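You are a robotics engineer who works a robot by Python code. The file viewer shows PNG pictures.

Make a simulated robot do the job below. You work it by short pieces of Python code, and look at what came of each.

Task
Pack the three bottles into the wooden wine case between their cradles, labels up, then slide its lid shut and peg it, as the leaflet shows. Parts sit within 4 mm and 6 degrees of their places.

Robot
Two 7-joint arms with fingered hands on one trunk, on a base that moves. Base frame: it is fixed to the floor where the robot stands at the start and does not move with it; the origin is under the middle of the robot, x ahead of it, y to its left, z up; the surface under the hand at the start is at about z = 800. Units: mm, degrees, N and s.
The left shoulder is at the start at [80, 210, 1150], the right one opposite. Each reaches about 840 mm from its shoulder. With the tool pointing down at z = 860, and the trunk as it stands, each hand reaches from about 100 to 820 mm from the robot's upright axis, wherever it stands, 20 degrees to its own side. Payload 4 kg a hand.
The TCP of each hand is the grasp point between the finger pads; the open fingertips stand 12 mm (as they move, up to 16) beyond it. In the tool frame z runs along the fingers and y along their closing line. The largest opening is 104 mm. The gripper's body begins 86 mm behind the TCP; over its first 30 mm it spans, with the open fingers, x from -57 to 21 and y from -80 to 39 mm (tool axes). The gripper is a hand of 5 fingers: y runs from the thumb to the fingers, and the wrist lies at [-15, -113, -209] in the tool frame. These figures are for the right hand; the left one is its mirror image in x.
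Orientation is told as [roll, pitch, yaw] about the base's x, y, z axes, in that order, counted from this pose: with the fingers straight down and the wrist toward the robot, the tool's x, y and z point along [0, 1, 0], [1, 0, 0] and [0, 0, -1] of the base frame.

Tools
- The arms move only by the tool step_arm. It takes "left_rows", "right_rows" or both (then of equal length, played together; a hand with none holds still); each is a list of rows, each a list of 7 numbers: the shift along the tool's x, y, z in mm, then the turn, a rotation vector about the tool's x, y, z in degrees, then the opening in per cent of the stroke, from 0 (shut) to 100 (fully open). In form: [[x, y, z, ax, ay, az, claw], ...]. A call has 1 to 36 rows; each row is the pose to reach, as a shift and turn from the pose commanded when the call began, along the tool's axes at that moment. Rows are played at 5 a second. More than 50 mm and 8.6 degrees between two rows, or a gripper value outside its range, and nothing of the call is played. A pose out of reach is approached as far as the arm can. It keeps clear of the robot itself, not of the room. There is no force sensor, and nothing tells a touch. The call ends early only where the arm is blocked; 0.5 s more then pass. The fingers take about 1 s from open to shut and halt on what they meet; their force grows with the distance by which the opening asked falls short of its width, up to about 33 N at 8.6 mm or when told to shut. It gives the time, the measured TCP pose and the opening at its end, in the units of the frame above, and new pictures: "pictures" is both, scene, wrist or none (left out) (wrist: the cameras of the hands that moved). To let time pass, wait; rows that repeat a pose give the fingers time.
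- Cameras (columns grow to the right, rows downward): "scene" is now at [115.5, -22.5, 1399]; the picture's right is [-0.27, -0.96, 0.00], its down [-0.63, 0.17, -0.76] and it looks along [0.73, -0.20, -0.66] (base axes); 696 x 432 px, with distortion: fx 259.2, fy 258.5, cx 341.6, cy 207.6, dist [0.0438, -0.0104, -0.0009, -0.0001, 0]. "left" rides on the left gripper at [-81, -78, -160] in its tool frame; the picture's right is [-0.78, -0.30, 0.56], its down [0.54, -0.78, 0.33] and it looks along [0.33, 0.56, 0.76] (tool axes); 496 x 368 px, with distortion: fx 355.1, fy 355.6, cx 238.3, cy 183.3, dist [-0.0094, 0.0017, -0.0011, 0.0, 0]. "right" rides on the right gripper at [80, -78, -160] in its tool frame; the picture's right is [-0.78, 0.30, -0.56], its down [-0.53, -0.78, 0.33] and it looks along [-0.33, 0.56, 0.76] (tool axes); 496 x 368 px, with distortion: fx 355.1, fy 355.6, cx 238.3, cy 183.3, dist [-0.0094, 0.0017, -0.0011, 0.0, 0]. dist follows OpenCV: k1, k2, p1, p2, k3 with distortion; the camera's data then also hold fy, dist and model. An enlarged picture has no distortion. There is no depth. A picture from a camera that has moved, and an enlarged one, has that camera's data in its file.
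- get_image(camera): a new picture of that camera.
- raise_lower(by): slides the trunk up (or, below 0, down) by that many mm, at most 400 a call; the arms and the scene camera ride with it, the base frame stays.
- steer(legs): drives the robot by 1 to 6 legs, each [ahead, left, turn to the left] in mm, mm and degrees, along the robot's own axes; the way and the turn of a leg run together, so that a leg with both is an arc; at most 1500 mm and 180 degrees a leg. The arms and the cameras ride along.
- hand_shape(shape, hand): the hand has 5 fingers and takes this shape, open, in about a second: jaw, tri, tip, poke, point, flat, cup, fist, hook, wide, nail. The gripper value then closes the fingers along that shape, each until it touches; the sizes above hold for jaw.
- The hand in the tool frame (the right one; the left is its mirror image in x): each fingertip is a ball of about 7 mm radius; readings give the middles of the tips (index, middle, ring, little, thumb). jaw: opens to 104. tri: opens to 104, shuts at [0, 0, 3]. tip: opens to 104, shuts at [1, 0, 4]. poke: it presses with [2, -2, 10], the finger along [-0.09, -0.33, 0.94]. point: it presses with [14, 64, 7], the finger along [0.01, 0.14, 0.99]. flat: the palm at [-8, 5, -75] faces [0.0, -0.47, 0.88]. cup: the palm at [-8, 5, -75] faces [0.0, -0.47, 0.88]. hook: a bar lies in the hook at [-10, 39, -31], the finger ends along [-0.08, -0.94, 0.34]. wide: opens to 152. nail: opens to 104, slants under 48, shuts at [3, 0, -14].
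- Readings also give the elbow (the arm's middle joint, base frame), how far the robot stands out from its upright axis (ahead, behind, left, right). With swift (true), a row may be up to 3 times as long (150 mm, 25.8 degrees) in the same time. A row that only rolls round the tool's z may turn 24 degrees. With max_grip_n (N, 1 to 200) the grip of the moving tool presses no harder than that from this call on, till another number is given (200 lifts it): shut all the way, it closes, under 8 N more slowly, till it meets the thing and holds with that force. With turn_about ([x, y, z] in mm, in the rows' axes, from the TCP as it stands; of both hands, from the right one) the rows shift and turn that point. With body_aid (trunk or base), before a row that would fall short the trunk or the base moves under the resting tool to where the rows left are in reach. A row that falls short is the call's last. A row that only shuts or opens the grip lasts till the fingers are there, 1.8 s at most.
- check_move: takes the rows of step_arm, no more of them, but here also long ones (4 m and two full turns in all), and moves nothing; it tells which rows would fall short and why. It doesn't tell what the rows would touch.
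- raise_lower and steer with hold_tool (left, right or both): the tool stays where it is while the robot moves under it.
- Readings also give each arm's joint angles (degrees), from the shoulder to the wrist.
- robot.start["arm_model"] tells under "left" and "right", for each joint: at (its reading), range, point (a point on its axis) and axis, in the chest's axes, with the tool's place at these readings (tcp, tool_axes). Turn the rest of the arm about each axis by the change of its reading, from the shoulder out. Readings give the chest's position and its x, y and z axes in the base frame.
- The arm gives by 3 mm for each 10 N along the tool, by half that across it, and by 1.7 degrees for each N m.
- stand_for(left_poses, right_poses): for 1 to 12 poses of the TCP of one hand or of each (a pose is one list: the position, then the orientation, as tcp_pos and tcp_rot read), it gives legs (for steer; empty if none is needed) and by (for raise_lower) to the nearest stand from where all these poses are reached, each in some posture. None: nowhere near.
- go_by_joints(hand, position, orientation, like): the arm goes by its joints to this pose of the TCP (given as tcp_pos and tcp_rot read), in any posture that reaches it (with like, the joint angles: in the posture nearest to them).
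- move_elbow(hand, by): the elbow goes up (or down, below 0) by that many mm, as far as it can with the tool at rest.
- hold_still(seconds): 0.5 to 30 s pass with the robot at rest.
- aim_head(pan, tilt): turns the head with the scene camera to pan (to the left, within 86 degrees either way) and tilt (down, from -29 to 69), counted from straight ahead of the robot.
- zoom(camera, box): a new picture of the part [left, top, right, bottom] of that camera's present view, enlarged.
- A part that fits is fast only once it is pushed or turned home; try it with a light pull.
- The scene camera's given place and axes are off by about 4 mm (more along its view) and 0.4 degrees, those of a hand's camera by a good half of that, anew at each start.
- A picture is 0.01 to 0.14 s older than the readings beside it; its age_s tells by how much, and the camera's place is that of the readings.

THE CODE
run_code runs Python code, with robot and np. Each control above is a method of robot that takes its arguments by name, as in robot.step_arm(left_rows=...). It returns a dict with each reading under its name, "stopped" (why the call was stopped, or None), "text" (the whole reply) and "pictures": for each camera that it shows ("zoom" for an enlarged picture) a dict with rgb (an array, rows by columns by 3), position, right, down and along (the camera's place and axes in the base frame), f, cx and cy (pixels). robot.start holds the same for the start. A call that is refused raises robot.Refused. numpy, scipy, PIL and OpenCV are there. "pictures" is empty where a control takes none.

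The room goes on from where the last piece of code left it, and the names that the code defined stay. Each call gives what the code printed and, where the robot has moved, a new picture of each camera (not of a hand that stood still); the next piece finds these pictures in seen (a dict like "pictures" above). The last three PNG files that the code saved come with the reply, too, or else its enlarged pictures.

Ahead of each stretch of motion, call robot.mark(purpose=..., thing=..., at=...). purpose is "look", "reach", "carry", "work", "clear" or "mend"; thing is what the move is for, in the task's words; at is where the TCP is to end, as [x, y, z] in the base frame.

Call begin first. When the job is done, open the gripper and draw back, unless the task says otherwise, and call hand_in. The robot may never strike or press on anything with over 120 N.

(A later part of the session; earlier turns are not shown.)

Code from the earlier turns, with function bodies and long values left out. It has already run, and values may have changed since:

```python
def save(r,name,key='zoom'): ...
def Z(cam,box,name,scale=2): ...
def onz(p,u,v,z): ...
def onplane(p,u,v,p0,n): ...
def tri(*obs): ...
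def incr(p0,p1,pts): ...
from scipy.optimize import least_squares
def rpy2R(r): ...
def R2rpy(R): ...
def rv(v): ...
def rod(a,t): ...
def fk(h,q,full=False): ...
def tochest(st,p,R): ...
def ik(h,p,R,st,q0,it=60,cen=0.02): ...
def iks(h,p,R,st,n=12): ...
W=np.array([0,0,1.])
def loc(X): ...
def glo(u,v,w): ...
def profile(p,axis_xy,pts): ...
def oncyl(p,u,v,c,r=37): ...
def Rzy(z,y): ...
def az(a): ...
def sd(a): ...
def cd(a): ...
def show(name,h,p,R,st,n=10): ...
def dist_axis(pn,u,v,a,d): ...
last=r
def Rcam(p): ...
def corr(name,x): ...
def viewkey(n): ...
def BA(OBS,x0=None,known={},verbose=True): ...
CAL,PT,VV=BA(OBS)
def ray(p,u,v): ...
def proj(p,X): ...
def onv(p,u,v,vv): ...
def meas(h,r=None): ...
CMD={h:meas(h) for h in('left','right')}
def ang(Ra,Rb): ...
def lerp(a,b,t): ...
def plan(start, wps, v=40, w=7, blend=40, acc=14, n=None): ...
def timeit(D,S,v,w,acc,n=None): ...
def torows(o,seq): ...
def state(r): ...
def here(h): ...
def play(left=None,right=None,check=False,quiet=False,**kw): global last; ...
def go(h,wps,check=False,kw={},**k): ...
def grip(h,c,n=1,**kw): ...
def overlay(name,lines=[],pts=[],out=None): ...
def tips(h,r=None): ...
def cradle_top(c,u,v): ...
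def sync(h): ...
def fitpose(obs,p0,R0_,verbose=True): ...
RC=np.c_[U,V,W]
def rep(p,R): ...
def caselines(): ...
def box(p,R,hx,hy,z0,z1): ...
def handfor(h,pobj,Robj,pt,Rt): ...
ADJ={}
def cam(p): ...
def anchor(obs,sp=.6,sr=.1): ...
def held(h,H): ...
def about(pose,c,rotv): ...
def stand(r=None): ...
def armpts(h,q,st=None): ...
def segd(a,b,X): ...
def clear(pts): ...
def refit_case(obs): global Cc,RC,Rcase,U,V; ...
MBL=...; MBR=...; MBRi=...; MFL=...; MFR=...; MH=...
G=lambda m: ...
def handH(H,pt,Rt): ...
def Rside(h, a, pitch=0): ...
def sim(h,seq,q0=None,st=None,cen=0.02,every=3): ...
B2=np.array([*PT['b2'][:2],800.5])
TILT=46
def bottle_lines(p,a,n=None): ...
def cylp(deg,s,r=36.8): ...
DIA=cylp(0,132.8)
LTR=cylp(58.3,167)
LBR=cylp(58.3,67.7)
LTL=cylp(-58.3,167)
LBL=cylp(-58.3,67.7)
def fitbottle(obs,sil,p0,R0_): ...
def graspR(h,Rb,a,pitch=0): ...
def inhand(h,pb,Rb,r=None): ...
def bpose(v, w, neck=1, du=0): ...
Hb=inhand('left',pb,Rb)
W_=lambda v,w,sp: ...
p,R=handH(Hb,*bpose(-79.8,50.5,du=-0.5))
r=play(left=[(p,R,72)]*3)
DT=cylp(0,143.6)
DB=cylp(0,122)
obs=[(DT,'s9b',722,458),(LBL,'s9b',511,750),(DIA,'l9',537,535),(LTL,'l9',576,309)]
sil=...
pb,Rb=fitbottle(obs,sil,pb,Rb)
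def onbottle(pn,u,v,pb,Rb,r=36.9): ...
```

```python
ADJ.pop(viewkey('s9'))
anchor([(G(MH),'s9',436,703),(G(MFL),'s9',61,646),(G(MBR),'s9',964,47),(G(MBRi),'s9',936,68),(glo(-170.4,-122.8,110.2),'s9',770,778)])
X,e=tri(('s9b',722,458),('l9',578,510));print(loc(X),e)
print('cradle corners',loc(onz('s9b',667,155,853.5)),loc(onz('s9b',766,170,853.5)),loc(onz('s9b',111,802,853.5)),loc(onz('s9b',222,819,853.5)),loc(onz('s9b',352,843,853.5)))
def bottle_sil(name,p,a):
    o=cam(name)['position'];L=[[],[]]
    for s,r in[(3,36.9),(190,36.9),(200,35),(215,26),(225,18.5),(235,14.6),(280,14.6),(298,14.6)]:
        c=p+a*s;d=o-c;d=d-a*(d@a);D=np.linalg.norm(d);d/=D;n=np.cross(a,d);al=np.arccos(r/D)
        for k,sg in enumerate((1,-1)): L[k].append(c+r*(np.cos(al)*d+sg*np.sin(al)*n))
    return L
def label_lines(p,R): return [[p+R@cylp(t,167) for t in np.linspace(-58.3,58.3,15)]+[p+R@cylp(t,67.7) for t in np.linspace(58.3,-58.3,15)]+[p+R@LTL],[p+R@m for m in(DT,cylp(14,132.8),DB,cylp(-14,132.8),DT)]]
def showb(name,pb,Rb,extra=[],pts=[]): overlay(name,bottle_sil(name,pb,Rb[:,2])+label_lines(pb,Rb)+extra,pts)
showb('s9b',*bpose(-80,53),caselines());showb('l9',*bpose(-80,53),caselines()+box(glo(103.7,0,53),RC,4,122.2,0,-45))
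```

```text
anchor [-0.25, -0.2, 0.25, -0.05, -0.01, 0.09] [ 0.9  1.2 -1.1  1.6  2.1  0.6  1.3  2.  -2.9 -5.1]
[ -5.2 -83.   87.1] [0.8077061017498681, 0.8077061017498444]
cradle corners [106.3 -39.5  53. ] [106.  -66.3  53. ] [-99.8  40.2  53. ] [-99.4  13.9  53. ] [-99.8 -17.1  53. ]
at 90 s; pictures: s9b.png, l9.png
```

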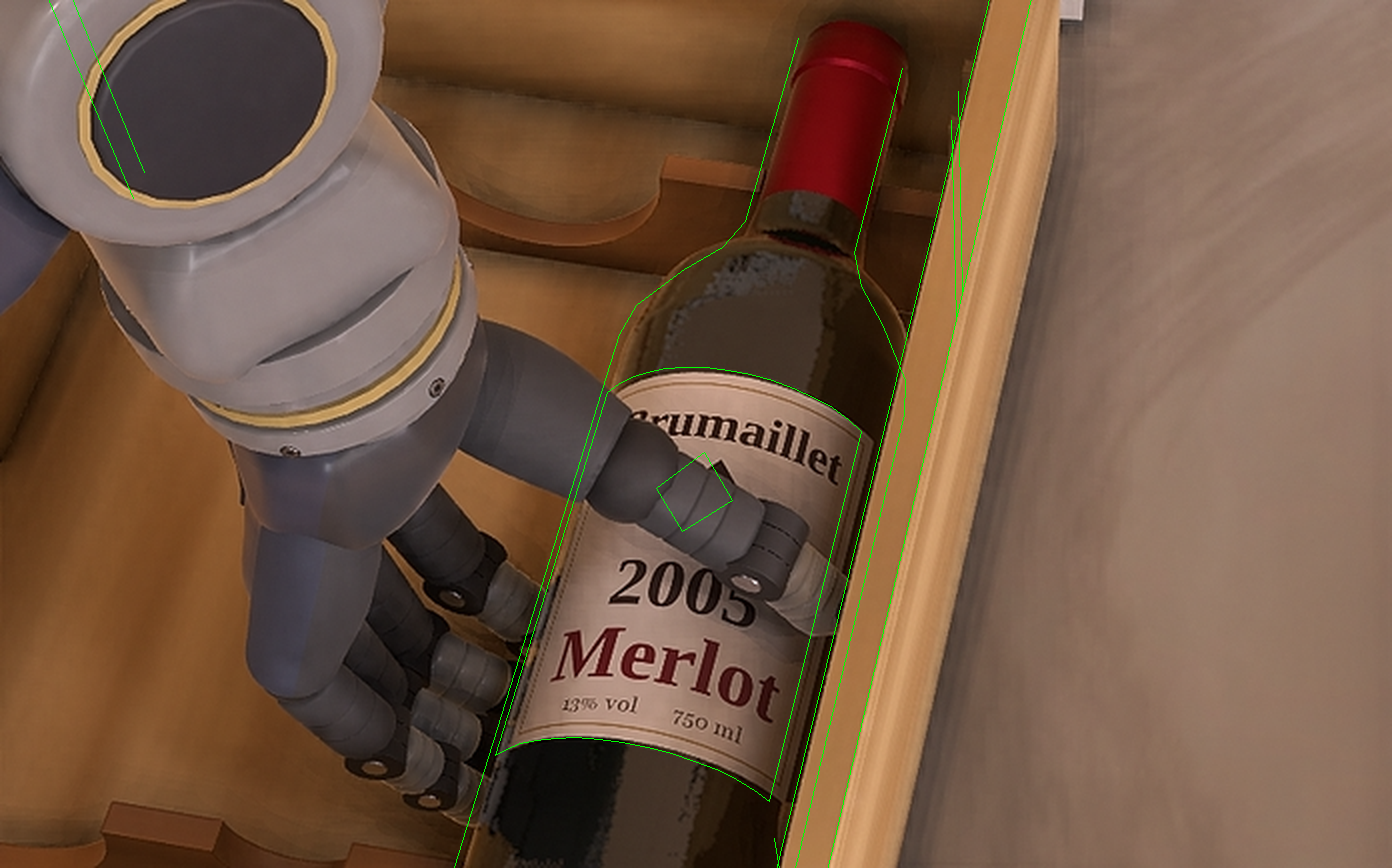

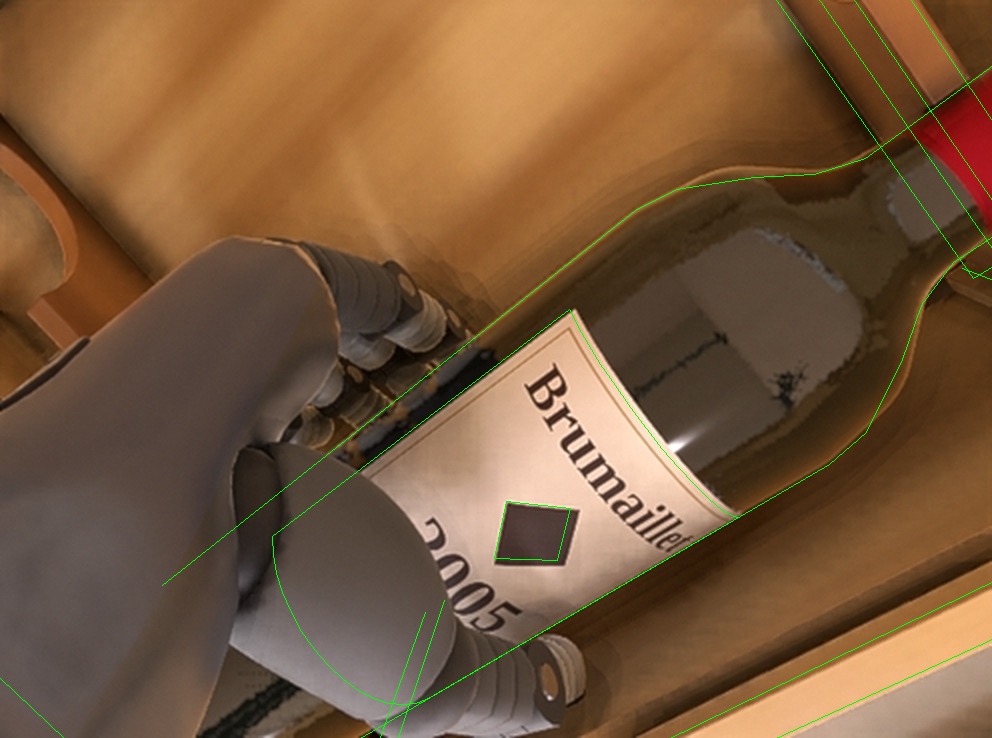

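```python
R2=Rside('right',107.3+TILT);p2=B2+115*W-R2@[0,0,-0.5]
Hb2=(R2.T@(B2-p2),R2.T@rv([0,0,107.3]))
pre2=p2-100*R2[:,2]+70*W
sync('right')
wr=[(np.array([690,-510,1130.]),Rside('right',225),95),(pre2,R2,100),(p2,R2,100)]
sr=plan(here('right'),wr,blend=60)
pH,RHv=handH(Hb2,*bpose(73,170));pF,RF=handH(Hb2,*bpose(80,53))
up=(p2+150*W+[-60,70,0],R2,0)
s2=plan((p2,R2,0),[(p2+40*W,R2,0),up,(pH+20*W,RHv,0),(pF,RF,0)],blend=60)
q=sim('right',sr);q=sim('right',s2,q)
play(right=sr,check=True);play(right=sr+s2,check=True)
show('pick','right',p2,R2,stand(),14);show('pre','right',pre2,R2,stand(),14);show('place','right',pF,RF,stand(),14)
```

```text
0 [ 18.  63. -17.  54. 109. -94.  26.] e0 elb [ 485. -659. 1052.] clr 408
3 [ 27.  49. -21.  79. 101. -79.  36.] e0 elb [ 425. -662.  991.] clr 408
6 [ 35.  32. -25. 103.  83. -65.  47.] e0 elb [ 357. -634.  940.] clr 392
9 [ 36.  14. -28. 121.  55. -54.  59.] e0 elb [ 295. -571.  908.] clr 357
12 [ 29.  -2. -32. 128.  15. -38.  77.] e0 elb [ 238. -512.  903.] clr 321
15 [ 31.  -4. -50. 119. -51. -37. 131.] e0 elb [ 228. -508.  904.] clr 259
18 [ 19.  10. -56. 102. -74. -70. 161.] e0 elb [ 292. -557.  905.] clr 178
21 [-10.  24. -32.  74. -77. -90. 171.] e26 elb [ 369. -537.  921.] clr 105
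22 [-17.  28. -21.  62. -81. -86. 171.] e59 elb [ 386. -519.  928.] clr 97
23 [-20.  31. -12.  52. -85. -81. 171.] e91 elb [ 403. -507.  936.] clr 100
24 [-21.  34.  -8.  45. -88. -79. 171.] e115 elb [ 416. -501.  944.] clr 105
25 [-22.  36.  -6.  41. -89. -78. 171.] e126 elb [ 423. -498.  948.] clr 108
0 [-22.  36.  -5.  43. -89. -77. 171.] e115 elb [ 421. -496.  948.] clr 107
1 [-23.  35.  -4.  48. -89. -77. 171.] e89 elb [ 419. -494.  947.] clr 108
2 [-25.  34.  -2.  56. -89. -78. 171.] e51 elb [ 411. -488.  943.] clr 108
3 [-29.  33.  -0.  64. -89. -81. 171.] e14 elb [ 402. -480.  939.] clr 114
6 [-47.  34.   8.  80. -85. -89. 153.] e0 elb [ 387. -435.  942.] clr 153
9 [-65.  42.  24.  84. -79. -93. 139.] e0 elb [ 370. -368.  967.] clr 158
12 [-78.  55.  40.  81. -76. -94. 129.] e0 elb [ 349. -300. 1017.] clr 187
15 [-84.  69.  55.  73. -76. -94. 124.] e0 elb [ 336. -254. 1086.] clr 240
18 [-82.  82.  70.  60. -74. -92. 121.] e0 elb [ 346. -237. 1153.] clr 281
21 [-77.  80.  82.  46. -70. -84. 122.] e0 elb [ 370. -246. 1148.] clr 244
24 [-75.  74.  83.  40. -67. -77. 124.] e0 elb [ 378. -257. 1116.] clr 196
26 rows; right hand would fall short: row 22, 23, 24, 25, 26 (row 22: joint 7 at its end (1 is at the shoulder); short by 6.0 mm and 1.0 degrees; another posture of the arm reaches the last pose; with body_aid the robot looks for a place from which the rows are in reach)
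right fingertips at the last pose, as now bent (base frame): [[830.0, -672.0, 921.0], [830.0, -672.0, 904.0], [826.0, -670.0, 887.0], [815.0, -660.0, 873.0], [878.0, -574.0, 914.0]]
51 rows; right hand would fall short: row 17, 18, 19, 20, 21, 31, 32, 33, 34, 35, 36 (row 17: joint 7 at its end (1 is at the shoulder); short by 77.0 mm and 3.0 degrees; the last pose is in reach with the trunk moved by -300.0 mm; with body_aid the robot looks for a place from which the rows are in reach)
right fingertips at the last pose, as now bent (base frame): [[691.0, -129.0, 811.0], [675.0, -126.0, 811.0], [657.0, -125.0, 814.0], [642.0, -129.0, 827.0], [701.0, -55.0, 890.0]]
pick right rpy [  90.     0.  -116.7] 
     [  -9.   71. -138.   40. -147.   95.   45.] elb [ 551. -553. 1118.] wr [ 714. -426.  901.]
     [ -42.   68.  130.   40.  135.  -63. -132.] elb [ 502. -366. 1105.] wr [ 714. -426.  901.]
     [-45.  45.  60.  40.  40.  62.  21.] elb [ 426. -397.  982.] wr [ 714. -426.  901.]
pre right rpy [  90.     0.  -116.7] 
     [-66.  28.  49.  75.  71.  71.  -4.] elb [ 328. -409.  931.] wr [ 624. -381.  971.]
     [101. -45. -96.  75.  40.  55.   8.] elb [ 331. -320.  990.] wr [ 624. -381.  971.]
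     [-30.  21.  -4.  75.  92.  86.  -7.] elb [ 351. -495.  916.] wr [ 624. -381.  971.]
place right rpy [   0.    46.  -102.9] 
     [-44.  59. -30.  40.  30. -87. 154.] elb [ 480. -397. 1035.] wr [ 660. -160. 1080.]
     [-75.  77.  91.  40. 106.  74. -57.] elb [ 380. -253. 1134.] wr [ 661. -160. 1080.]
     [-34.  77. -93.  40. -94.  70. -15.] elb [ 543. -431. 1137.] wr [ 661. -160. 1080.]
at 91 s; pictures: scene
```

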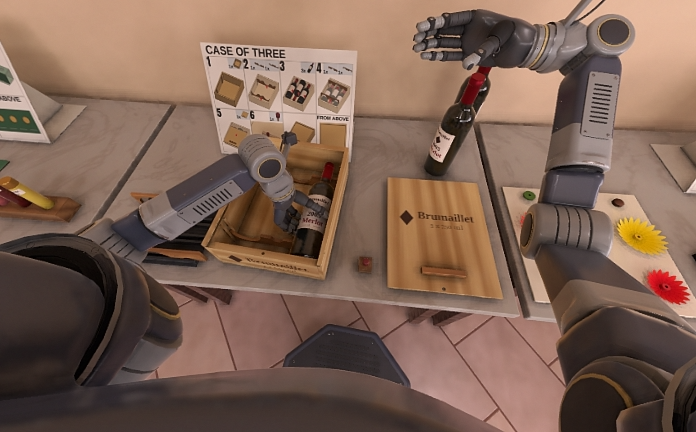

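```python
def mk(pitch,dz=0):
    R2=Rside('right',107.3+TILT,pitch);p2=B2+115*W+(0.5+dz)*-az(107.3+TILT)
    Hb2=(R2.T@(B2-p2),R2.T@rv([0,0,107.3]))
    pre2=p2+100*az(107.3+TILT)+70*W
    wr=[(np.array([690,-510,1130.]),Rside('right',225,pitch),95),(pre2,R2,100),(p2,R2,100)]
    sr=plan(here('right'),wr,blend=60)
    pH,RHv=handH(Hb2,*bpose(73,170));pF,RF=handH(Hb2,*bpose(80,53))
    up=(p2+150*W+[-60,70,0],R2,0)
    s2=plan((p2,R2,0),[(p2+40*W,R2,0),up,(pH+20*W,RHv,0),(pF,RF,0)],blend=60)
    return sr,s2,p2,R2,Hb2,pre2
for pitch in(10,15,20):
    sr,s2,*_=mk(pitch,3);print('pitch',pitch);r=robot.check_move(right_rows=torows(CMD['right'],(sr+s2)[1::2]));print(r['text'].split('\n')[0])
sr,s2,p2,R2,Hb2,pre2=mk(0)
q0=np.array(last['right_joint angles']);q1,e,_=ik('right',pre2,R2,stand(),[-30,21,-4,75,92,86,-7],cen=0)
st=stand();Rc=rv([0,0,st[2]])
for t in np.linspace(0,1,9):
    p,R=fk('right',q0+(q1-q0)*t);print(round(t,2),Rc@p+[st[0],st[1],st[3]],R2rpy(Rc@R))
q=sim('right',plan((pre2,R2,100),[(p2,R2,100)]),q1);q=sim('right',s2,q,cen=0.005)
```

```text
pitch 10
right hand would fall short: row 13, 22, 23, 24, 25 (row 13: joint 7 at its end (1 is at the shoulder); short by 33.0 mm and 0.0 degrees; no clear posture reaches the last pose from here; it does with the base 100.0 mm ahead and 0.0 to the left and the trunk moved by -300.0; with body_aid the robot looks for a place from which the rows are in reach)
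pitch 15
right hand would fall short: row 22, 23, 24, 25 (row 22: the arm would meet the other arm; short by 18.0 mm and 4.0 degrees; no clear posture reaches the last pose from here; it does with the base 0.0 mm ahead and 100.0 to the left; with body_aid the robot looks for a place from which the rows are in reach)
pitch 20
right hand would fall short: row 22, 23, 24, 25 (row 22: the arm would meet the other arm; short by 10.0 mm and 2.0 degrees; no clear posture reaches the last pose from here; it does with the base 0.0 mm ahead and 100.0 to the left; it does with the tool turned by [29.0, 1.0, -7.0] degrees about the base axes; with body_aid the robot looks for a place from which the rows are in reach)
0.0 [ 749.4 -485.9 1217.6] [89.7 -0.3 27.7]
0.12 [ 821.9 -449.3 1220.5] [97.1 -5.8 11.3]
0.25 [ 883.1 -434.5 1213.5] [103.9  -7.1  -6.5]
0.38 [ 927.2 -438.8 1193.1] [108.3  -5.2 -24.7]
0.5 [ 948.7 -458.2 1159.4] [109.4  -1.5 -42.9]
0.62 [ 943.1 -487.3 1115.8] [107.    2.  -61.2]
0.75 [ 908.7 -520.4 1068.1] [102.    3.8 -79.8]
0.88 [ 846.3 -551.9 1022.9] [ 95.8   3.1 -98.4]
1.0 [ 760.2 -576.1  985.5] [  90.     0.  -116.7]
0 [-32.  22.  -1.  73.  91.  85.  -5.] e0 elb [ 353. -490.  917.] clr 99
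3 [-30.  32.   8.  50.  84.  76.   8.] e0 elb [ 399. -476.  938.] clr 100
5 [-29.  37.  11.  40.  79.  74.  14.] e0 elb [ 421. -471.  951.] clr 106
0 [-29.  37.  11.  42.  80.  73.  12.] e0 elb [ 419. -470.  950.] clr 105
3 [-38.  33.  15.  64.  84.  76.  -6.] e0 elb [ 396. -453.  941.] clr 114
6 [-52.  35.  17.  80.  92.  85. -28.] e0 elb [ 379. -418.  945.] clr 150
9 [-64.  42.  23.  84. 102.  93. -41.] e0 elb [ 372. -371.  966.] clr 158
12 [-73.  52.  32.  81. 109.  99. -49.] e0 elb [ 365. -319. 1005.] clr 174
15 [-79.  64.  43.  73. 115. 101. -54.] e0 elb [ 357. -275. 1058.] clr 210
18 [-79.  75.  57.  60. 118.  99. -56.] e0 elb [ 361. -250. 1117.] clr 251
21 [-76.  76.  71.  46. 121.  88. -56.] e0 elb [ 374. -254. 1122.] clr 230
24 [-75.  72.  78.  40. 119.  79. -55.] e0 elb [ 379. -261. 1105.] clr 191
at 91 s; pictures: scene
```

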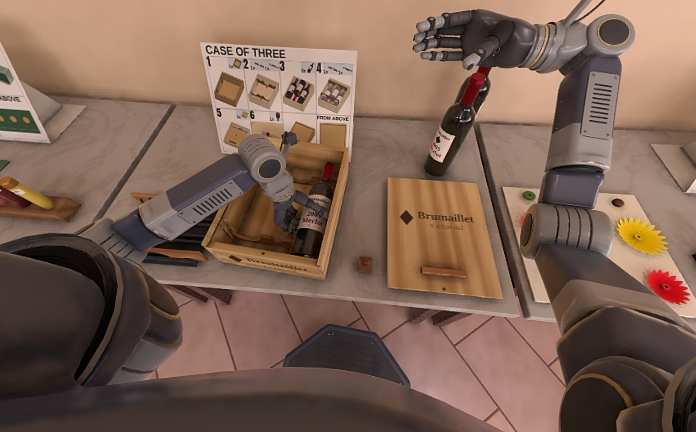

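```python
sync('left');p,R=CMD['left'];y,z=R[:,1],R[:,2]
wait=(np.array([640,120,1090.]),Rside('left',85),100)
wl=[(p+2.2*y-1*z,R,73,4),(p+2.2*y-22*z,R,76,10),(p-70*z+15*W,R,85,25),(p-110*z+95*W,R,95),wait]
sl=plan(here('left'),wl,blend=50);play(left=sl,check=True)
robot.mark(purpose='clear',thing='first bottle',at=wait[0].tolist())
r=play(left=sl)
Z('scene',[215,130,365,285],'s10');showb('s10',*bpose(-80,53),caselines())
for pitch in(14,17):
    sr,s2,*_=mk(pitch,3);print('pitch',pitch);r=robot.check_move(right_rows=torows(CMD['right'],(sr+s2)[::-2][::-1]));print(r['text'].split('\n')[0])
```

```text
22 rows; every row is in reach
left fingertips at the last pose, as now bent (base frame): [[685.0, 110.0, 1094.0], [685.0, 110.0, 1077.0], [685.0, 113.0, 1060.0], [688.0, 128.0, 1045.0], [596.0, 120.0, 1088.0]]
!! ["left joints allow a turn about the tool's z of: [40.0, -90.0]"]
left p [ 640.   116.7 1087.4] loc [-131.1  274.2  286.9] rpy [-90.1, 0.1, -5.1] w 100.8 | err [ 0.  -3.3 -2.6] [-0.09, 0.11, -0.1] 
   q [94.5, 48.5, -31.3, 59.1, 118.6, -112.6, 13.0] elb [372.8, 101.8, 991.3]
right p [ 750.6 -484.6 1216.4] loc [ 111.  -287.2  415.9] rpy [89.9, 0.0, 27.6] w 93.8 | err [-0.5  0.7  1.4] [0.0, 0.0, 0.0] 
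   q [17.0, 65.0, -15.2, 51.2, 108.0, -96.3, 24.5] elb [491.9, -655.1, 1057.7]
t 95.9 stopped None chest [233.2, -297.3, 1204.3]
pitch 14
every row is in reach
pitch 17
every row is in reach
at 96 s; pictures: scene, left, s10.png
```

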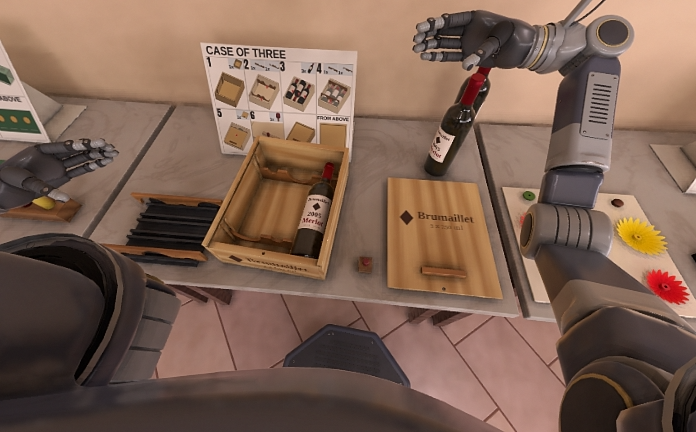

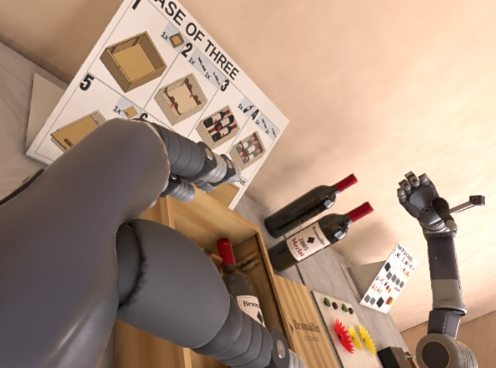

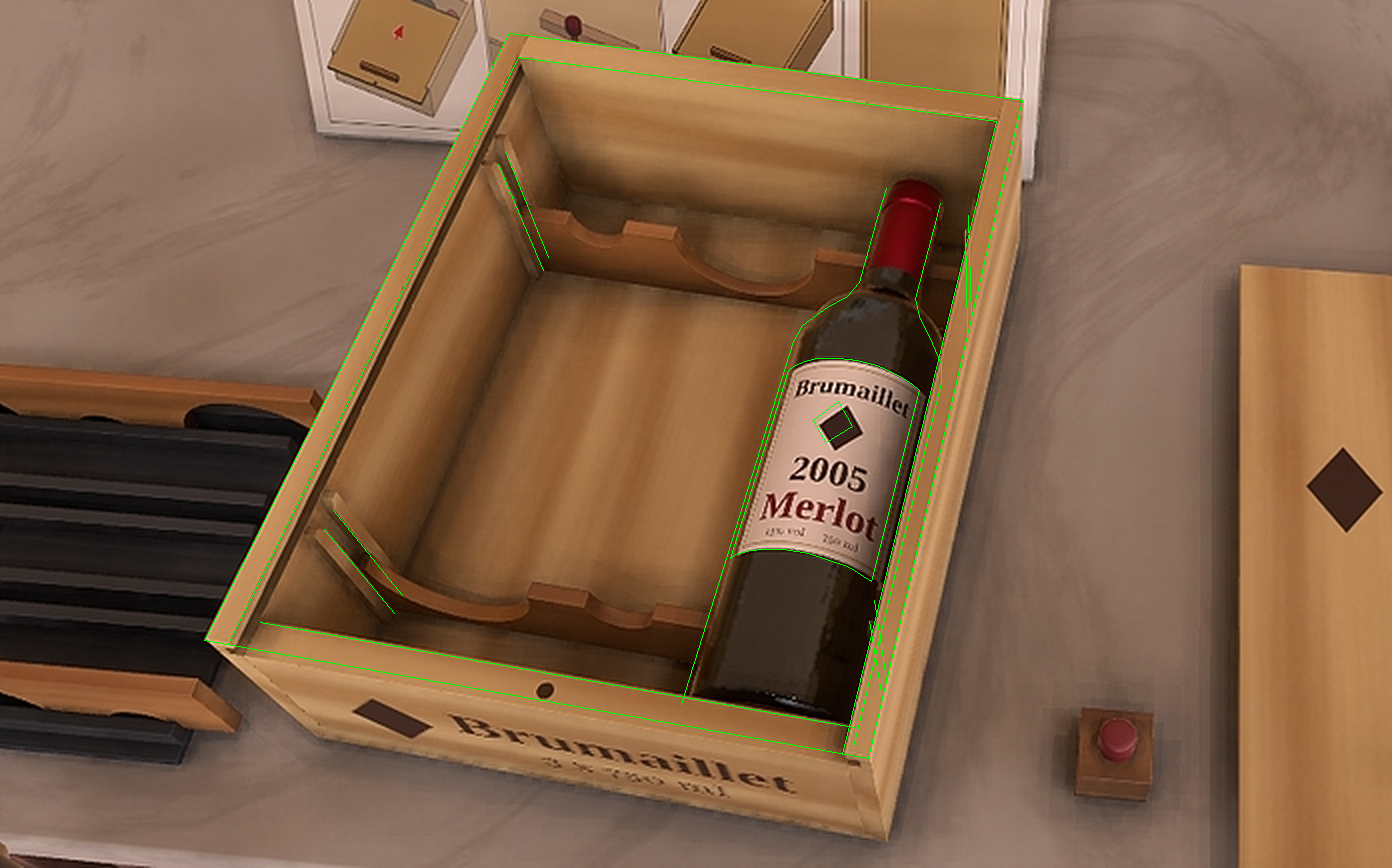

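```python
Z('scene',[285,175,345,245],'s10b');Z('left',[195,225,295,345],'l10');Z('scene',[260,205,340,285],'s10c')
```

```text
at 96 s; pictures: s10b.png, l10.png, s10c.png
```

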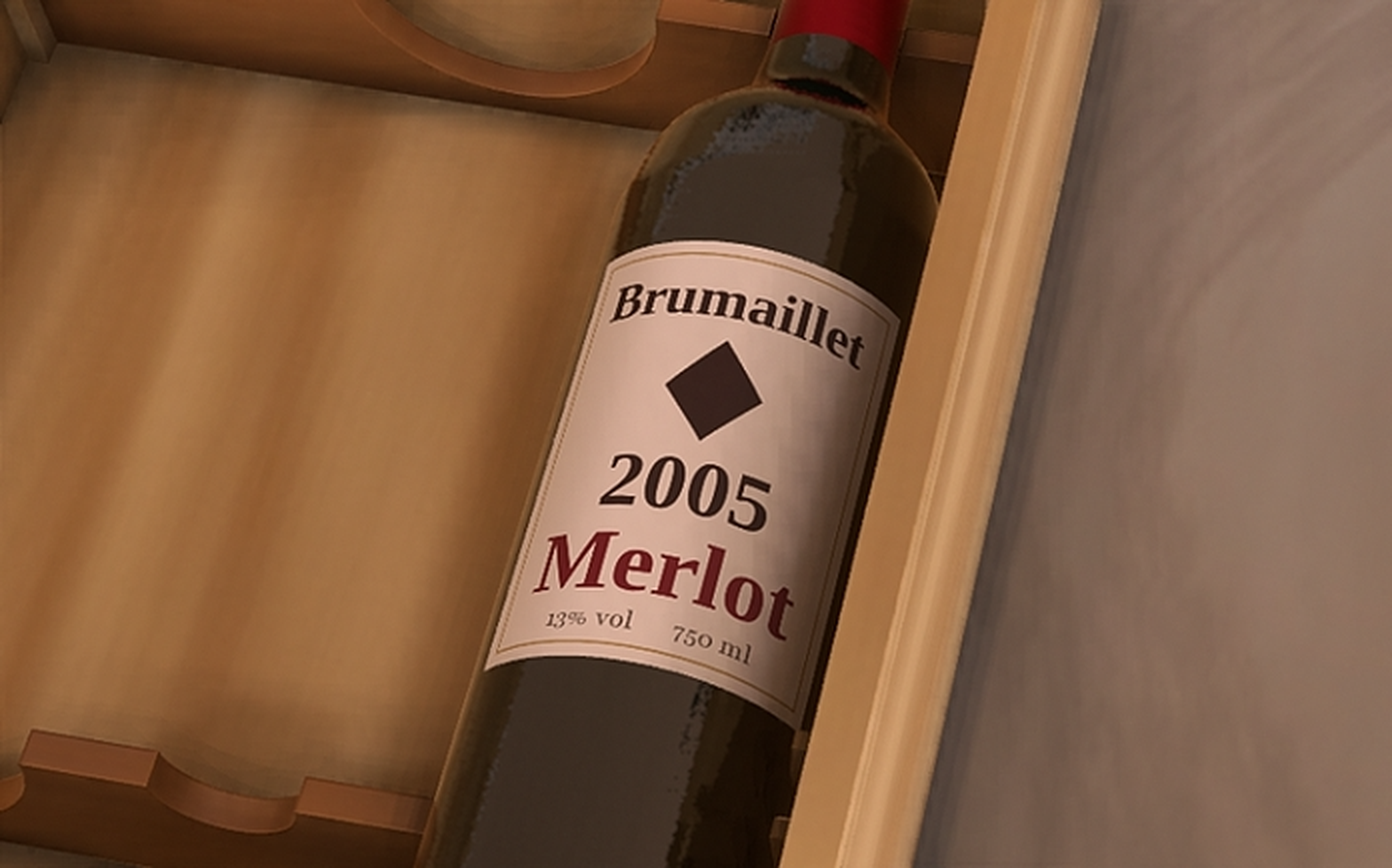

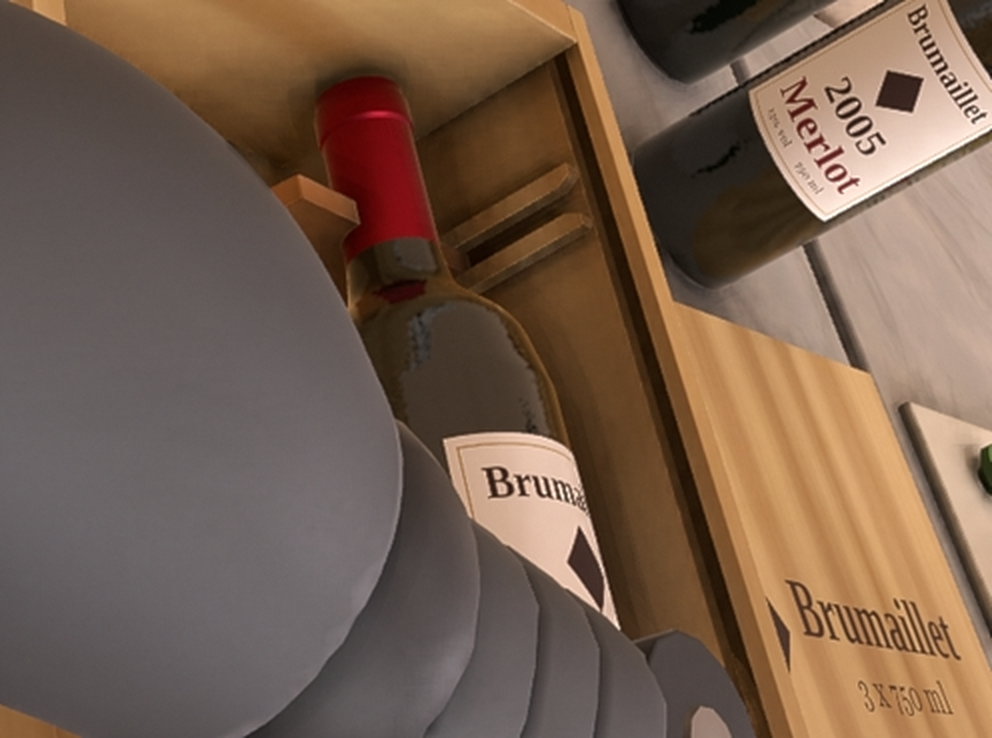

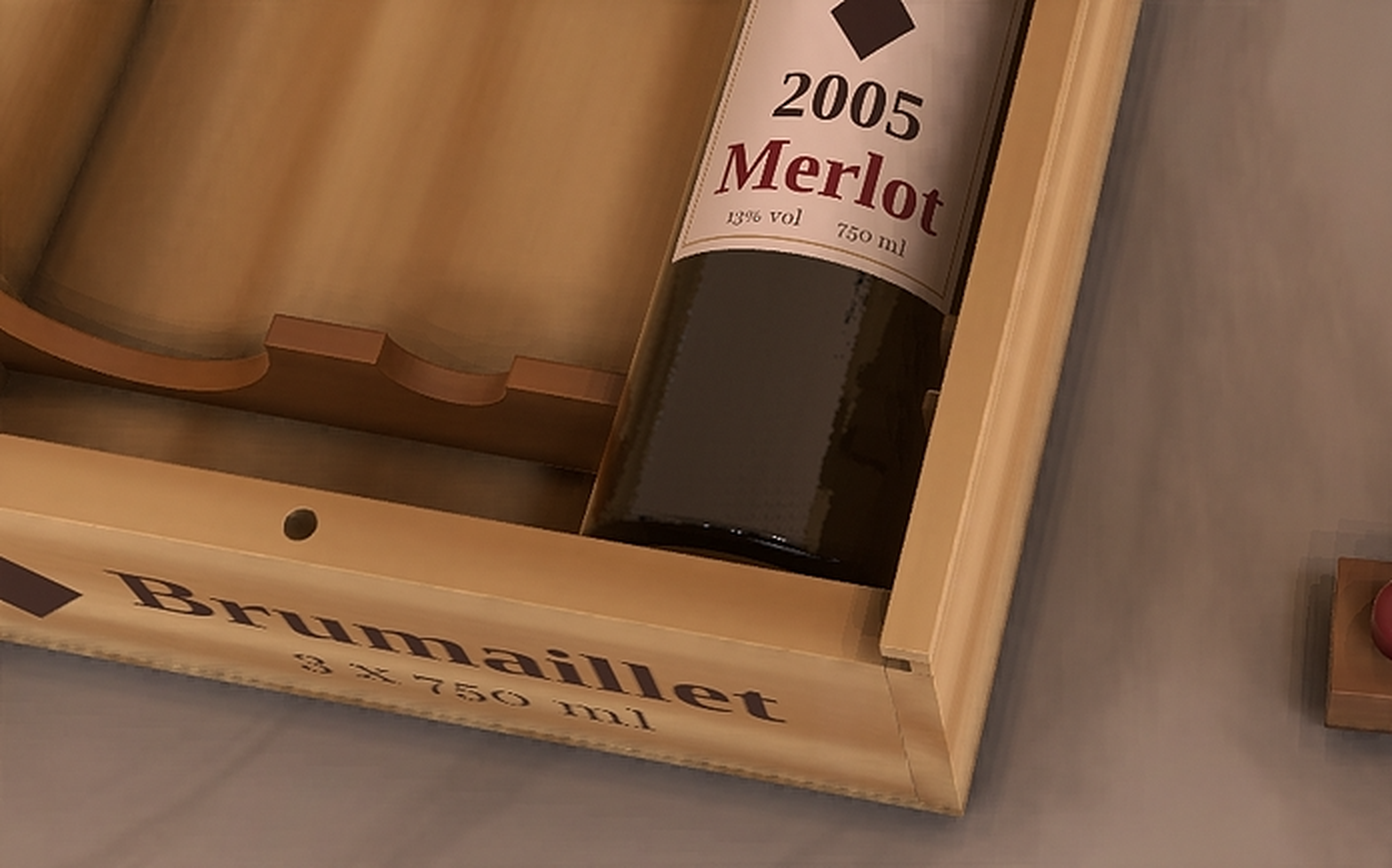

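```python
anchor([(G(MH),'s10',545,690),(G(MFL),'s10',206,638),(G(MBR),'s10',1022,100),(G(MBL),'s10',509,35),(G(MFR),'s10c',931,657),(G(MH),'s10c',300,524)])
anchor([(G(MBRi),'l10',574,42),(G(MBR),'l10',582,12),(glo(92.7,-117.8,97.4),'l10',583,230),(glo(114.7,-117.8,97.4),'l10',563,165)],sp=1.5,sr=.25)
pts=[((-1,167),'s10b',608,264),((1,167),'s10b',900,321),((-1,67.7),'s10b',485,671),((1,67.7),'s10b',795,729),((0,143.8),'s10b',727,340),((0,121.8),'s10b',701,441),((-.25,132.8),'s10b',665,384),((.25,132.8),'s10b',763,402),((-1,167),'l10',443,439),((0,143.8),'l10',581,525),((-.25,132.8),'l10',567,560)]
sil=[(1,'s10b',416,866),(1,'s10b',537,480),(1,'s10b',615,226),(1,'s10c',581,533),(.395,'s10b',775,20),(.395,'s10b',903,30),(1,'l10',617,610),(1,'l10',568,440),(.395,'l10',427,190)]
def seatfit(pts,sil,v0,neck=1):
    def res(x):
        pb,Rb=bpose(v0+x[1],53+x[2],neck,x[0]);Rb=Rb@rv([0,0,x[3]]);r=[]
        for (k,s),pn,u,v in pts: r+=list(proj(pn,pb+Rb@cylp(k*x[4] if abs(k)==1 else k*4*x[6],s,x[5]))-[u,v])
        for k,pn,u,v in sil:
            o,d=ray(pn,u,v);n=np.cross(d,Rb[:,2]);n/=np.linalg.norm(n);r.append((abs((o-pb)@n)-k*x[5])*4)
        return np.r_[r,(x[4]-58.3)/1,(x[5]-36.9)*2,(x[6]-15)/2,x[2]*.5]
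    s=least_squares(res,[0,0,0,0,58.3,36.9,15],loss='soft_l1',f_scale=2);print('du,dv,dw,roll,half,r,dia',np.round(s.x,1),np.round(s.fun).astype(int));return s.x
seatfit(pts,sil,-80)
print([loc(onz('s10c',u,v,853.5)) for u,v in[(275,314),(386,333),(515,356)]],[loc(onz('s10',u,v,853.5)) for u,v in[(626,220),(677,226),(818,249)]])
```

```text
anchor [-0.34, 0.12, 0.09, -0.01, -0.01, 0.02] [ 0.7  1.3 -0.1  1.8  1.2  0.3  1.4 -1.7 -2.4 -2.   0.7  1.2]
anchor [0.9, -1.1, 2.02, 0.06, 0.14, -0.16] [ 0.5  2.2 -2.3  4.7 -0.1 -5.3  2.1 -1.5]
du,dv,dw,roll,half,r,dia [-0.7 -1.2 -1.1  4.  58.6 36.4 16. ] [  2   1  -2  -1  -1   9   0  12   0   0   1 -10   1  -4   1  -4   2   3  -2   1  -1   0   0  -2  -3   0   1  -1   3  -1  -2   0  -1   1  -1]
[array([-100.1,   40.4,   53. ]), array([-100.1,   13.8,   53. ]), array([-100.3,  -16.8,   53. ])] [array([106.4,  63.6,  53. ]), array([107.2,  36.4,  53. ]), array([105.4, -38.9,  53. ])]
at 96 s; pictures: none, as the robot has not moved
```

```python
sync('right')
sr,s2,p2,R2,Hb2,pre2=mk(15,2)
near2=p2+50*az(153.3)+28*W
wr=[(np.array([690,-510,1130.]),Rside('right',225,15),95),(pre2,R2,100),(near2,R2,100,20)]
robot.mark(purpose='reach',thing='second bottle',at=p2.tolist())
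r=go('right',wr,blend=60);print(r['right_fingertips'])
Z('right',[0,0,496,368],'r11');Z('scene',[340,60,520,260],'s11')
Rb2=rv([0,0,107.3]);showb('r11',B2,Rb2,pts=tips('right'));showb('s11',B2,Rb2,pts=tips('right'))
```

```text
!! ["right joints allow a turn about the tool's z of: [10.0, -360.0]"]
left p [ 639.9  116.9 1087.5] loc [-131.3  274.4  287. ] rpy [-90.0, 0.1, -5.1] w 100.8 | err [-0.1 -3.1 -2.5] [0.01, 0.1, -0.1] 
   q [94.5, 48.4, -31.3, 59.3, 118.6, -112.5, 13.2] elb [368.2, 101.9, 992.0]
right p [ 808.6 -599.4  940.6] loc [ 193.1 -386.1  140.1] rpy [74.7, -0.2, -116.6] w 100.9 | err [ 1.9  0.1 -2.9] [-0.04, 0.36, 0.1] 
   q [-7.6, 32.6, -34.2, 66.3, -60.4, -91.9, 167.0] elb [408.0, -543.4, 944.0]
t 101.6 stopped None chest [231.3, -296.8, 1203.7]
[[6.4, 56.6, 2.9], [-11.2, 57.4, 4.1], [-27.9, 58.2, 0.3], [-42.8, 56.7, -19.1], [0.7, -59.1, 3.2]]
at 102 s; pictures: scene, right, r11.png, s11.png
```

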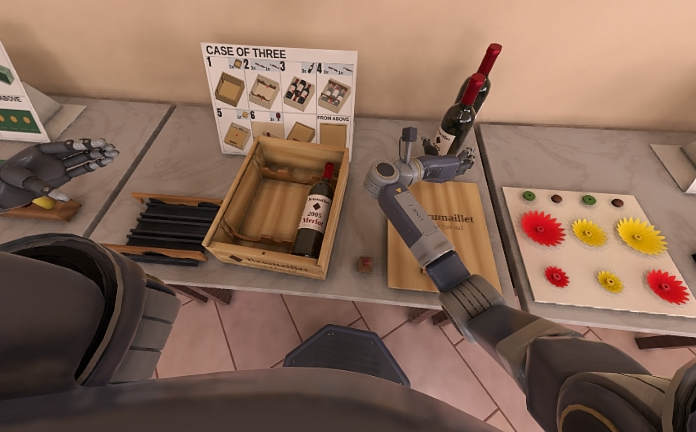

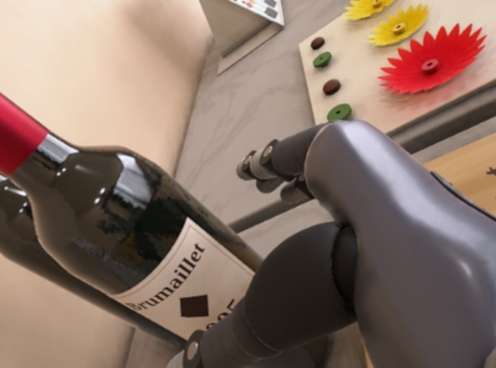

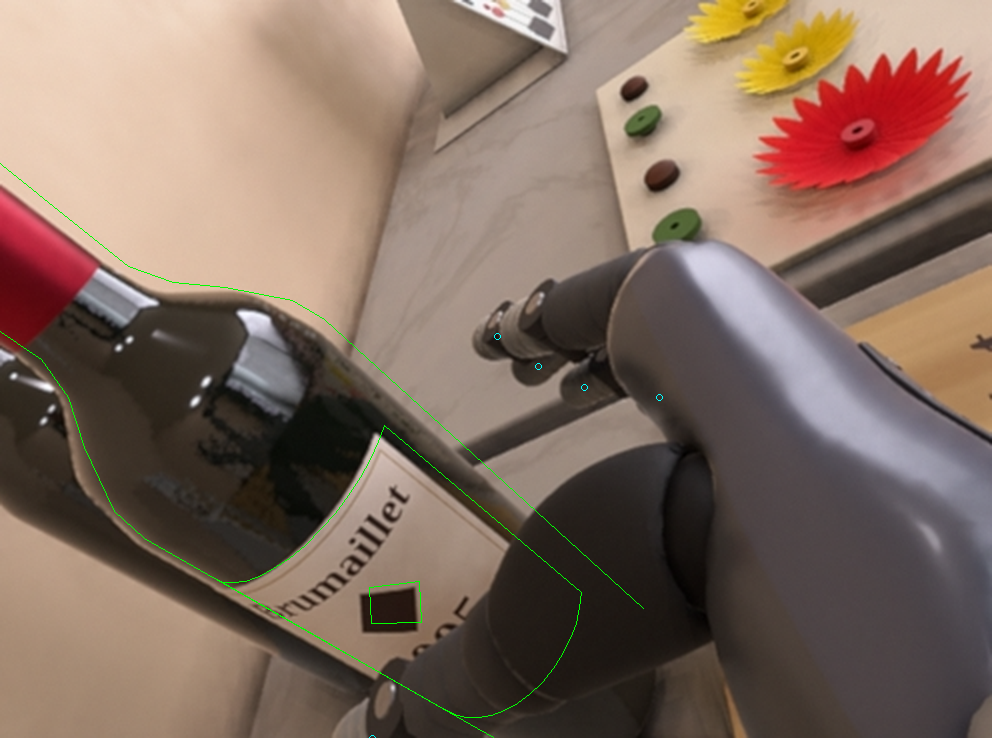

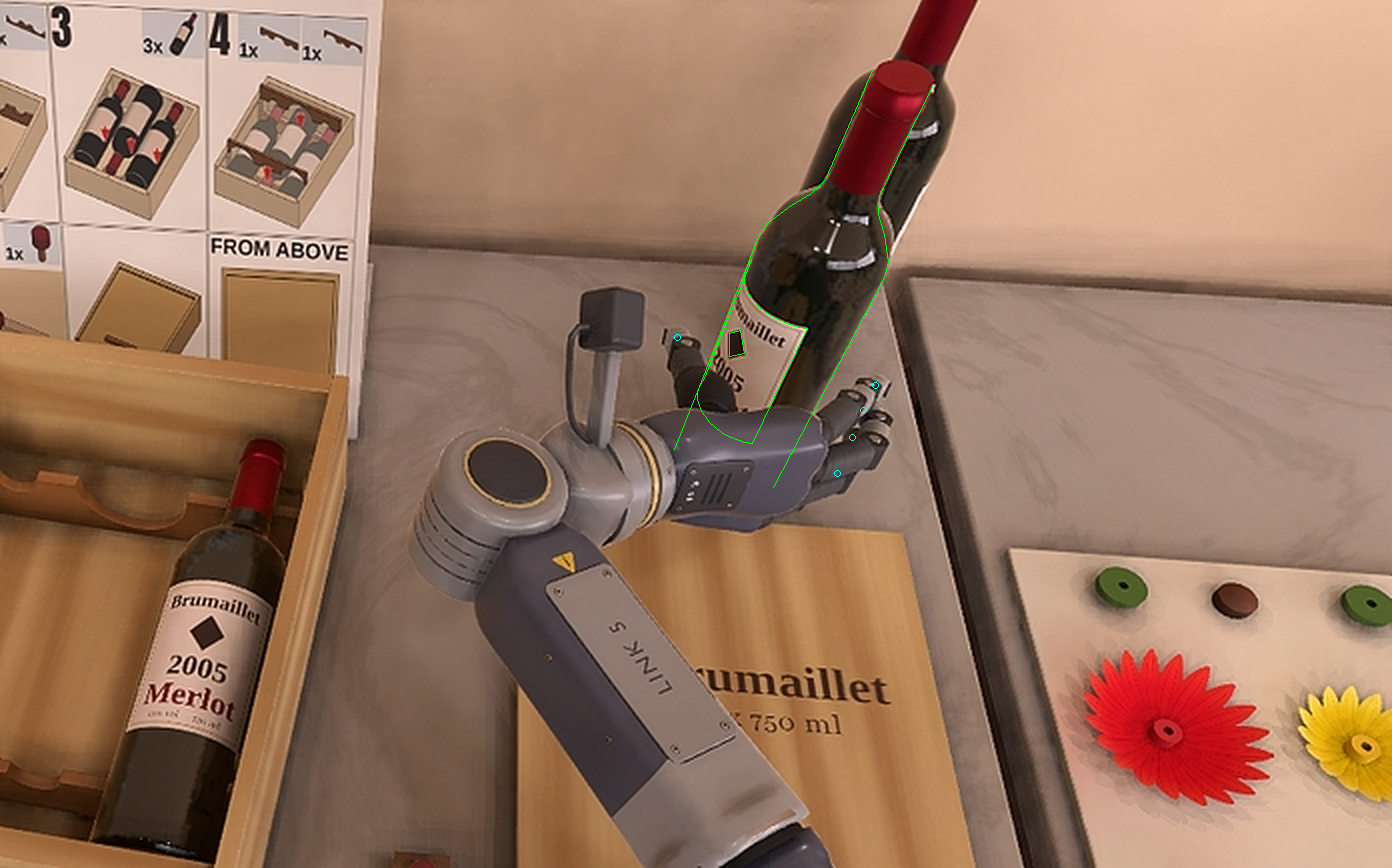

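```python
sync('right')
g=p2-2.3*R2[:,1]
go('right',[(g,R2,88)],v=20,kw=dict(quiet=True))
r=play(right=[(g,R2,0)]*3);print(r['right_fingertips'])
Z('right',[0,0,496,368],'r11');showb('r11',B2,Rb2,pts=tips('right'))
for t in tips('right'): d=Rb2.T@(t-B2);print(round(np.hypot(d[0],d[1]),1),round(np.degrees(np.arctan2(d[1],d[0]))),round(d[2]))
```

```text
!! ["right joints allow a turn about the tool's z of: [0.0, -360.0]"]
!! ["right joints allow a turn about the tool's z of: [0.0, -360.0]"]
left p [ 640.2  117.1 1087.4] loc [-131.   274.7  286.9] rpy [-90.0, 0.1, -5.1] w 100.8 | err [ 0.2 -2.9 -2.6] [0.01, 0.1, -0.1] 
   q [94.5, 48.4, -31.3, 59.3, 118.6, -112.5, 13.1] elb [370.5, 102.1, 992.7]
right p [ 851.6 -621.5  917.6] loc [ 240.  -398.1  117.1] rpy [75.1, -0.4, -116.6] w 58.2 | err [-0.8 -1.6  2.1] [-0.4, 0.09, 0.1] 
   q [-15.6, 37.1, -16.9, 50.9, -68.6, -80.5, 172.1] elb [426.4, -517.3, 953.6]
t 105.9 stopped None chest [233.4, -297.2, 1205.3]
[[6.7, 40.6, 4.4], [-11.3, 42.3, 4.4], [-27.6, 42.8, -0.1], [-42.2, 38.0, -12.0], [0.5, -38.0, 3.6]]
40.9 148 123
42.1 141 105
42.7 130 91
42.7 108 80
39.0 -53 116
at 106 s; pictures: scene, right, r11.png
```

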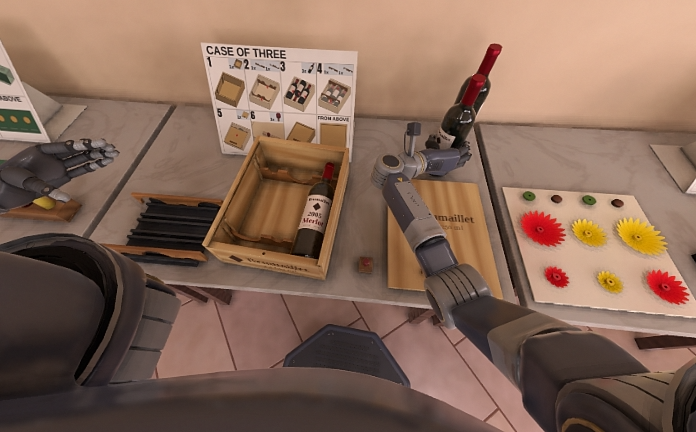

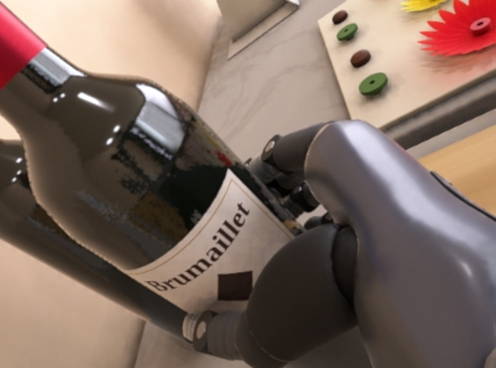

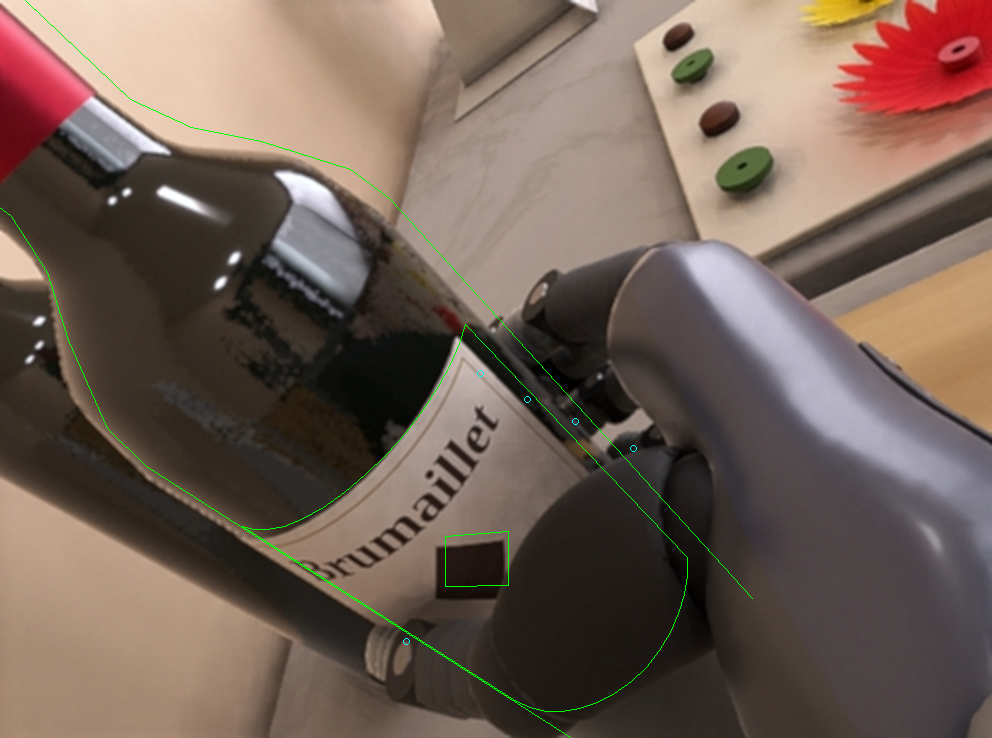

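```python
CAL0=CAL.copy()
o_=[(cylp(0,143.8),436,547),(LTR,457,337),(cylp(-16,132.8),437,599)]
s_=[(36.6,365,203),(36.6,440,281),(36.6,120,457),(14.5,20,30)]
def res(x):
    global CAL
    CAL=CAL0.copy();CAL[12:15]+=x;r=[]
    for m,u,v in o_: r+=list(proj('r11',B2+Rb2@m)-[u,v])
    for rad,u,v in s_:
        o,d=ray('r11',u,v);n=np.cross(d,W);n/=np.linalg.norm(n);r.append((abs((o-B2)@n)-rad)*5)
    return np.r_[r,x*1.5]
s=least_squares(res,np.zeros(3));print(s.x,np.round(s.fun));CAL=CAL0.copy();CAL[12:15]+=0.7*s.x
Hb=inhand('right',B2,Rb2)
pH,RHv=handH(Hb,*bpose(72,172))
p0,R0r=CMD['right']
up=(p0+165*W+[-75,95,0],R0r,0)
mid=lerp(up,(pH,RHv,0),0.6);mid=(mid[0]+15*W,mid[1],0)
sr=plan(here('right'),[(p0+50*W,R0r,0,20),up,mid,(pH,RHv,0)],v=32,w=6,acc=7,blend=70)
for p,R,c in sr[::2]:
    b=p+R@Hb[0];Rb=R@Hb[1];print(loc(b)-[0,0,37*np.sqrt(1-Rb[2,2]**2)],loc(b+298*Rb[:,2]))
play(right=sr,check=True)
```

```text
[ 1.8 -2.9 -2.8] [ 1.  0. -0.  2. -4. -1. -3. -2. -4. -5.  3. -4. -4.]
axis crosses x=0 at [ 0.   0.5 -2.6] s= 117.8 axis [0.966, 0.007, -0.257] label angle 47.0
[ 237.8 -395.4    3.8] [ 237.9 -397.5  302.1]
[ 236.8 -394.5   35.9] [ 236.8 -396.6  334.2]
[ 211.  -373.8   80.3] [ 211.  -375.9  378.6]
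[ 175.7 -345.1  122.8] [ 176.2 -347.6  421.1]
[ 132.  -300.1  149.5] [ 153.1 -313.7  449.5]
[  88.4 -244.   144.5] [ 156.9 -279.6  441.9]
[  49.7 -193.7  136.4] [ 166.3 -246.   421.5]
[  12.1 -145.8  132.3] [ 174.3 -208.5  395.8]
[ -23.7 -100.7  131.6] [ 179.9 -166.9  365.5]
[-57.2 -58.2 132.2] [ 181.8 -121.1  329.4]
[-87.7 -18.4 132.3] [179.3 -71.1 287.4]
[-114.8   18.9  132.6] [171.7 -17.2 242. ]
[-136.4   51.1  133.9] [159.7  35.1 200.1]
[-147.2   68.6  134.8] [150.8  65.8 176.6]
28 rows; every row is in reach
right fingertips at the last pose, as now bent (base frame): [[693.0, -126.0, 939.0], [676.0, -127.0, 941.0], [659.0, -130.0, 946.0], [647.0, -135.0, 960.0], [698.0, -74.0, 997.0]]
at 106 s; pictures: scene
```

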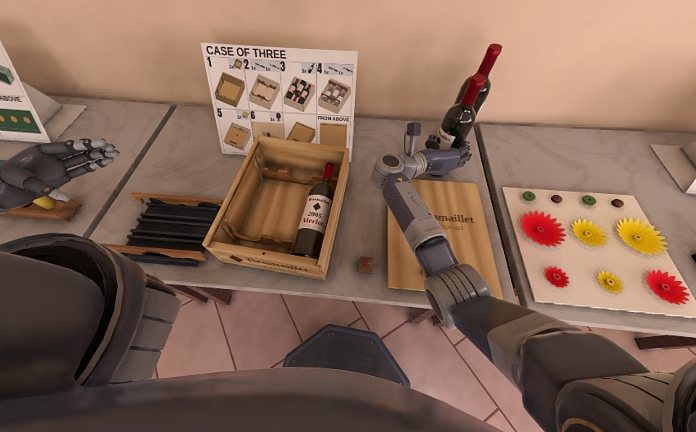

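```python
robot.mark(purpose='carry',thing='second bottle',at=handH(Hb,*bpose(80,53))[0].tolist())
r=play(right=sr);print(r['right_fingertips'])
Z('right',[0,0,496,368],'r12');Z('scene',[195,90,375,290],'s12')
pb,Rb=held('right',Hb);showb('r12',pb,Rb);showb('s12',pb,Rb,caselines())
```

```text
!! ["right joints allow a turn about the tool's z of: [20.0, -230.0]"]
left p [ 640.2  118.  1086.5] loc [-131.2  275.6  286. ] rpy [-90.0, 0.1, -5.1] w 100.8 | err [ 0.2 -2.  -3.5] [0.01, 0.1, -0.1] 
   q [94.6, 48.4, -31.2, 60.1, 118.8, -112.4, 13.8] elb [370.4, 104.3, 987.2]
right p [ 693.6 -101.4  970.7] loc [-30.2  73.6 170.2] rpy [-14.3, 46.0, -102.6] w 55.4 | err [ 1.8 -0.9 -0.4] [-0.12, -0.1, -0.41] 
   q [-64.7, 81.7, 63.5, 34.1, -49.8, -101.7, 117.4] elb [427.5, -276.3, 1150.4]
t 112.0 stopped None chest [232.3, -295.8, 1201.4]
[[6.7, 40.6, 4.4], [-11.3, 42.3, 4.4], [-27.3, 42.6, 0.3], [-41.6, 35.5, -12.1], [0.6, -37.6, 3.4]]
at 112 s; pictures: scene, right, r12.png, s12.png
```

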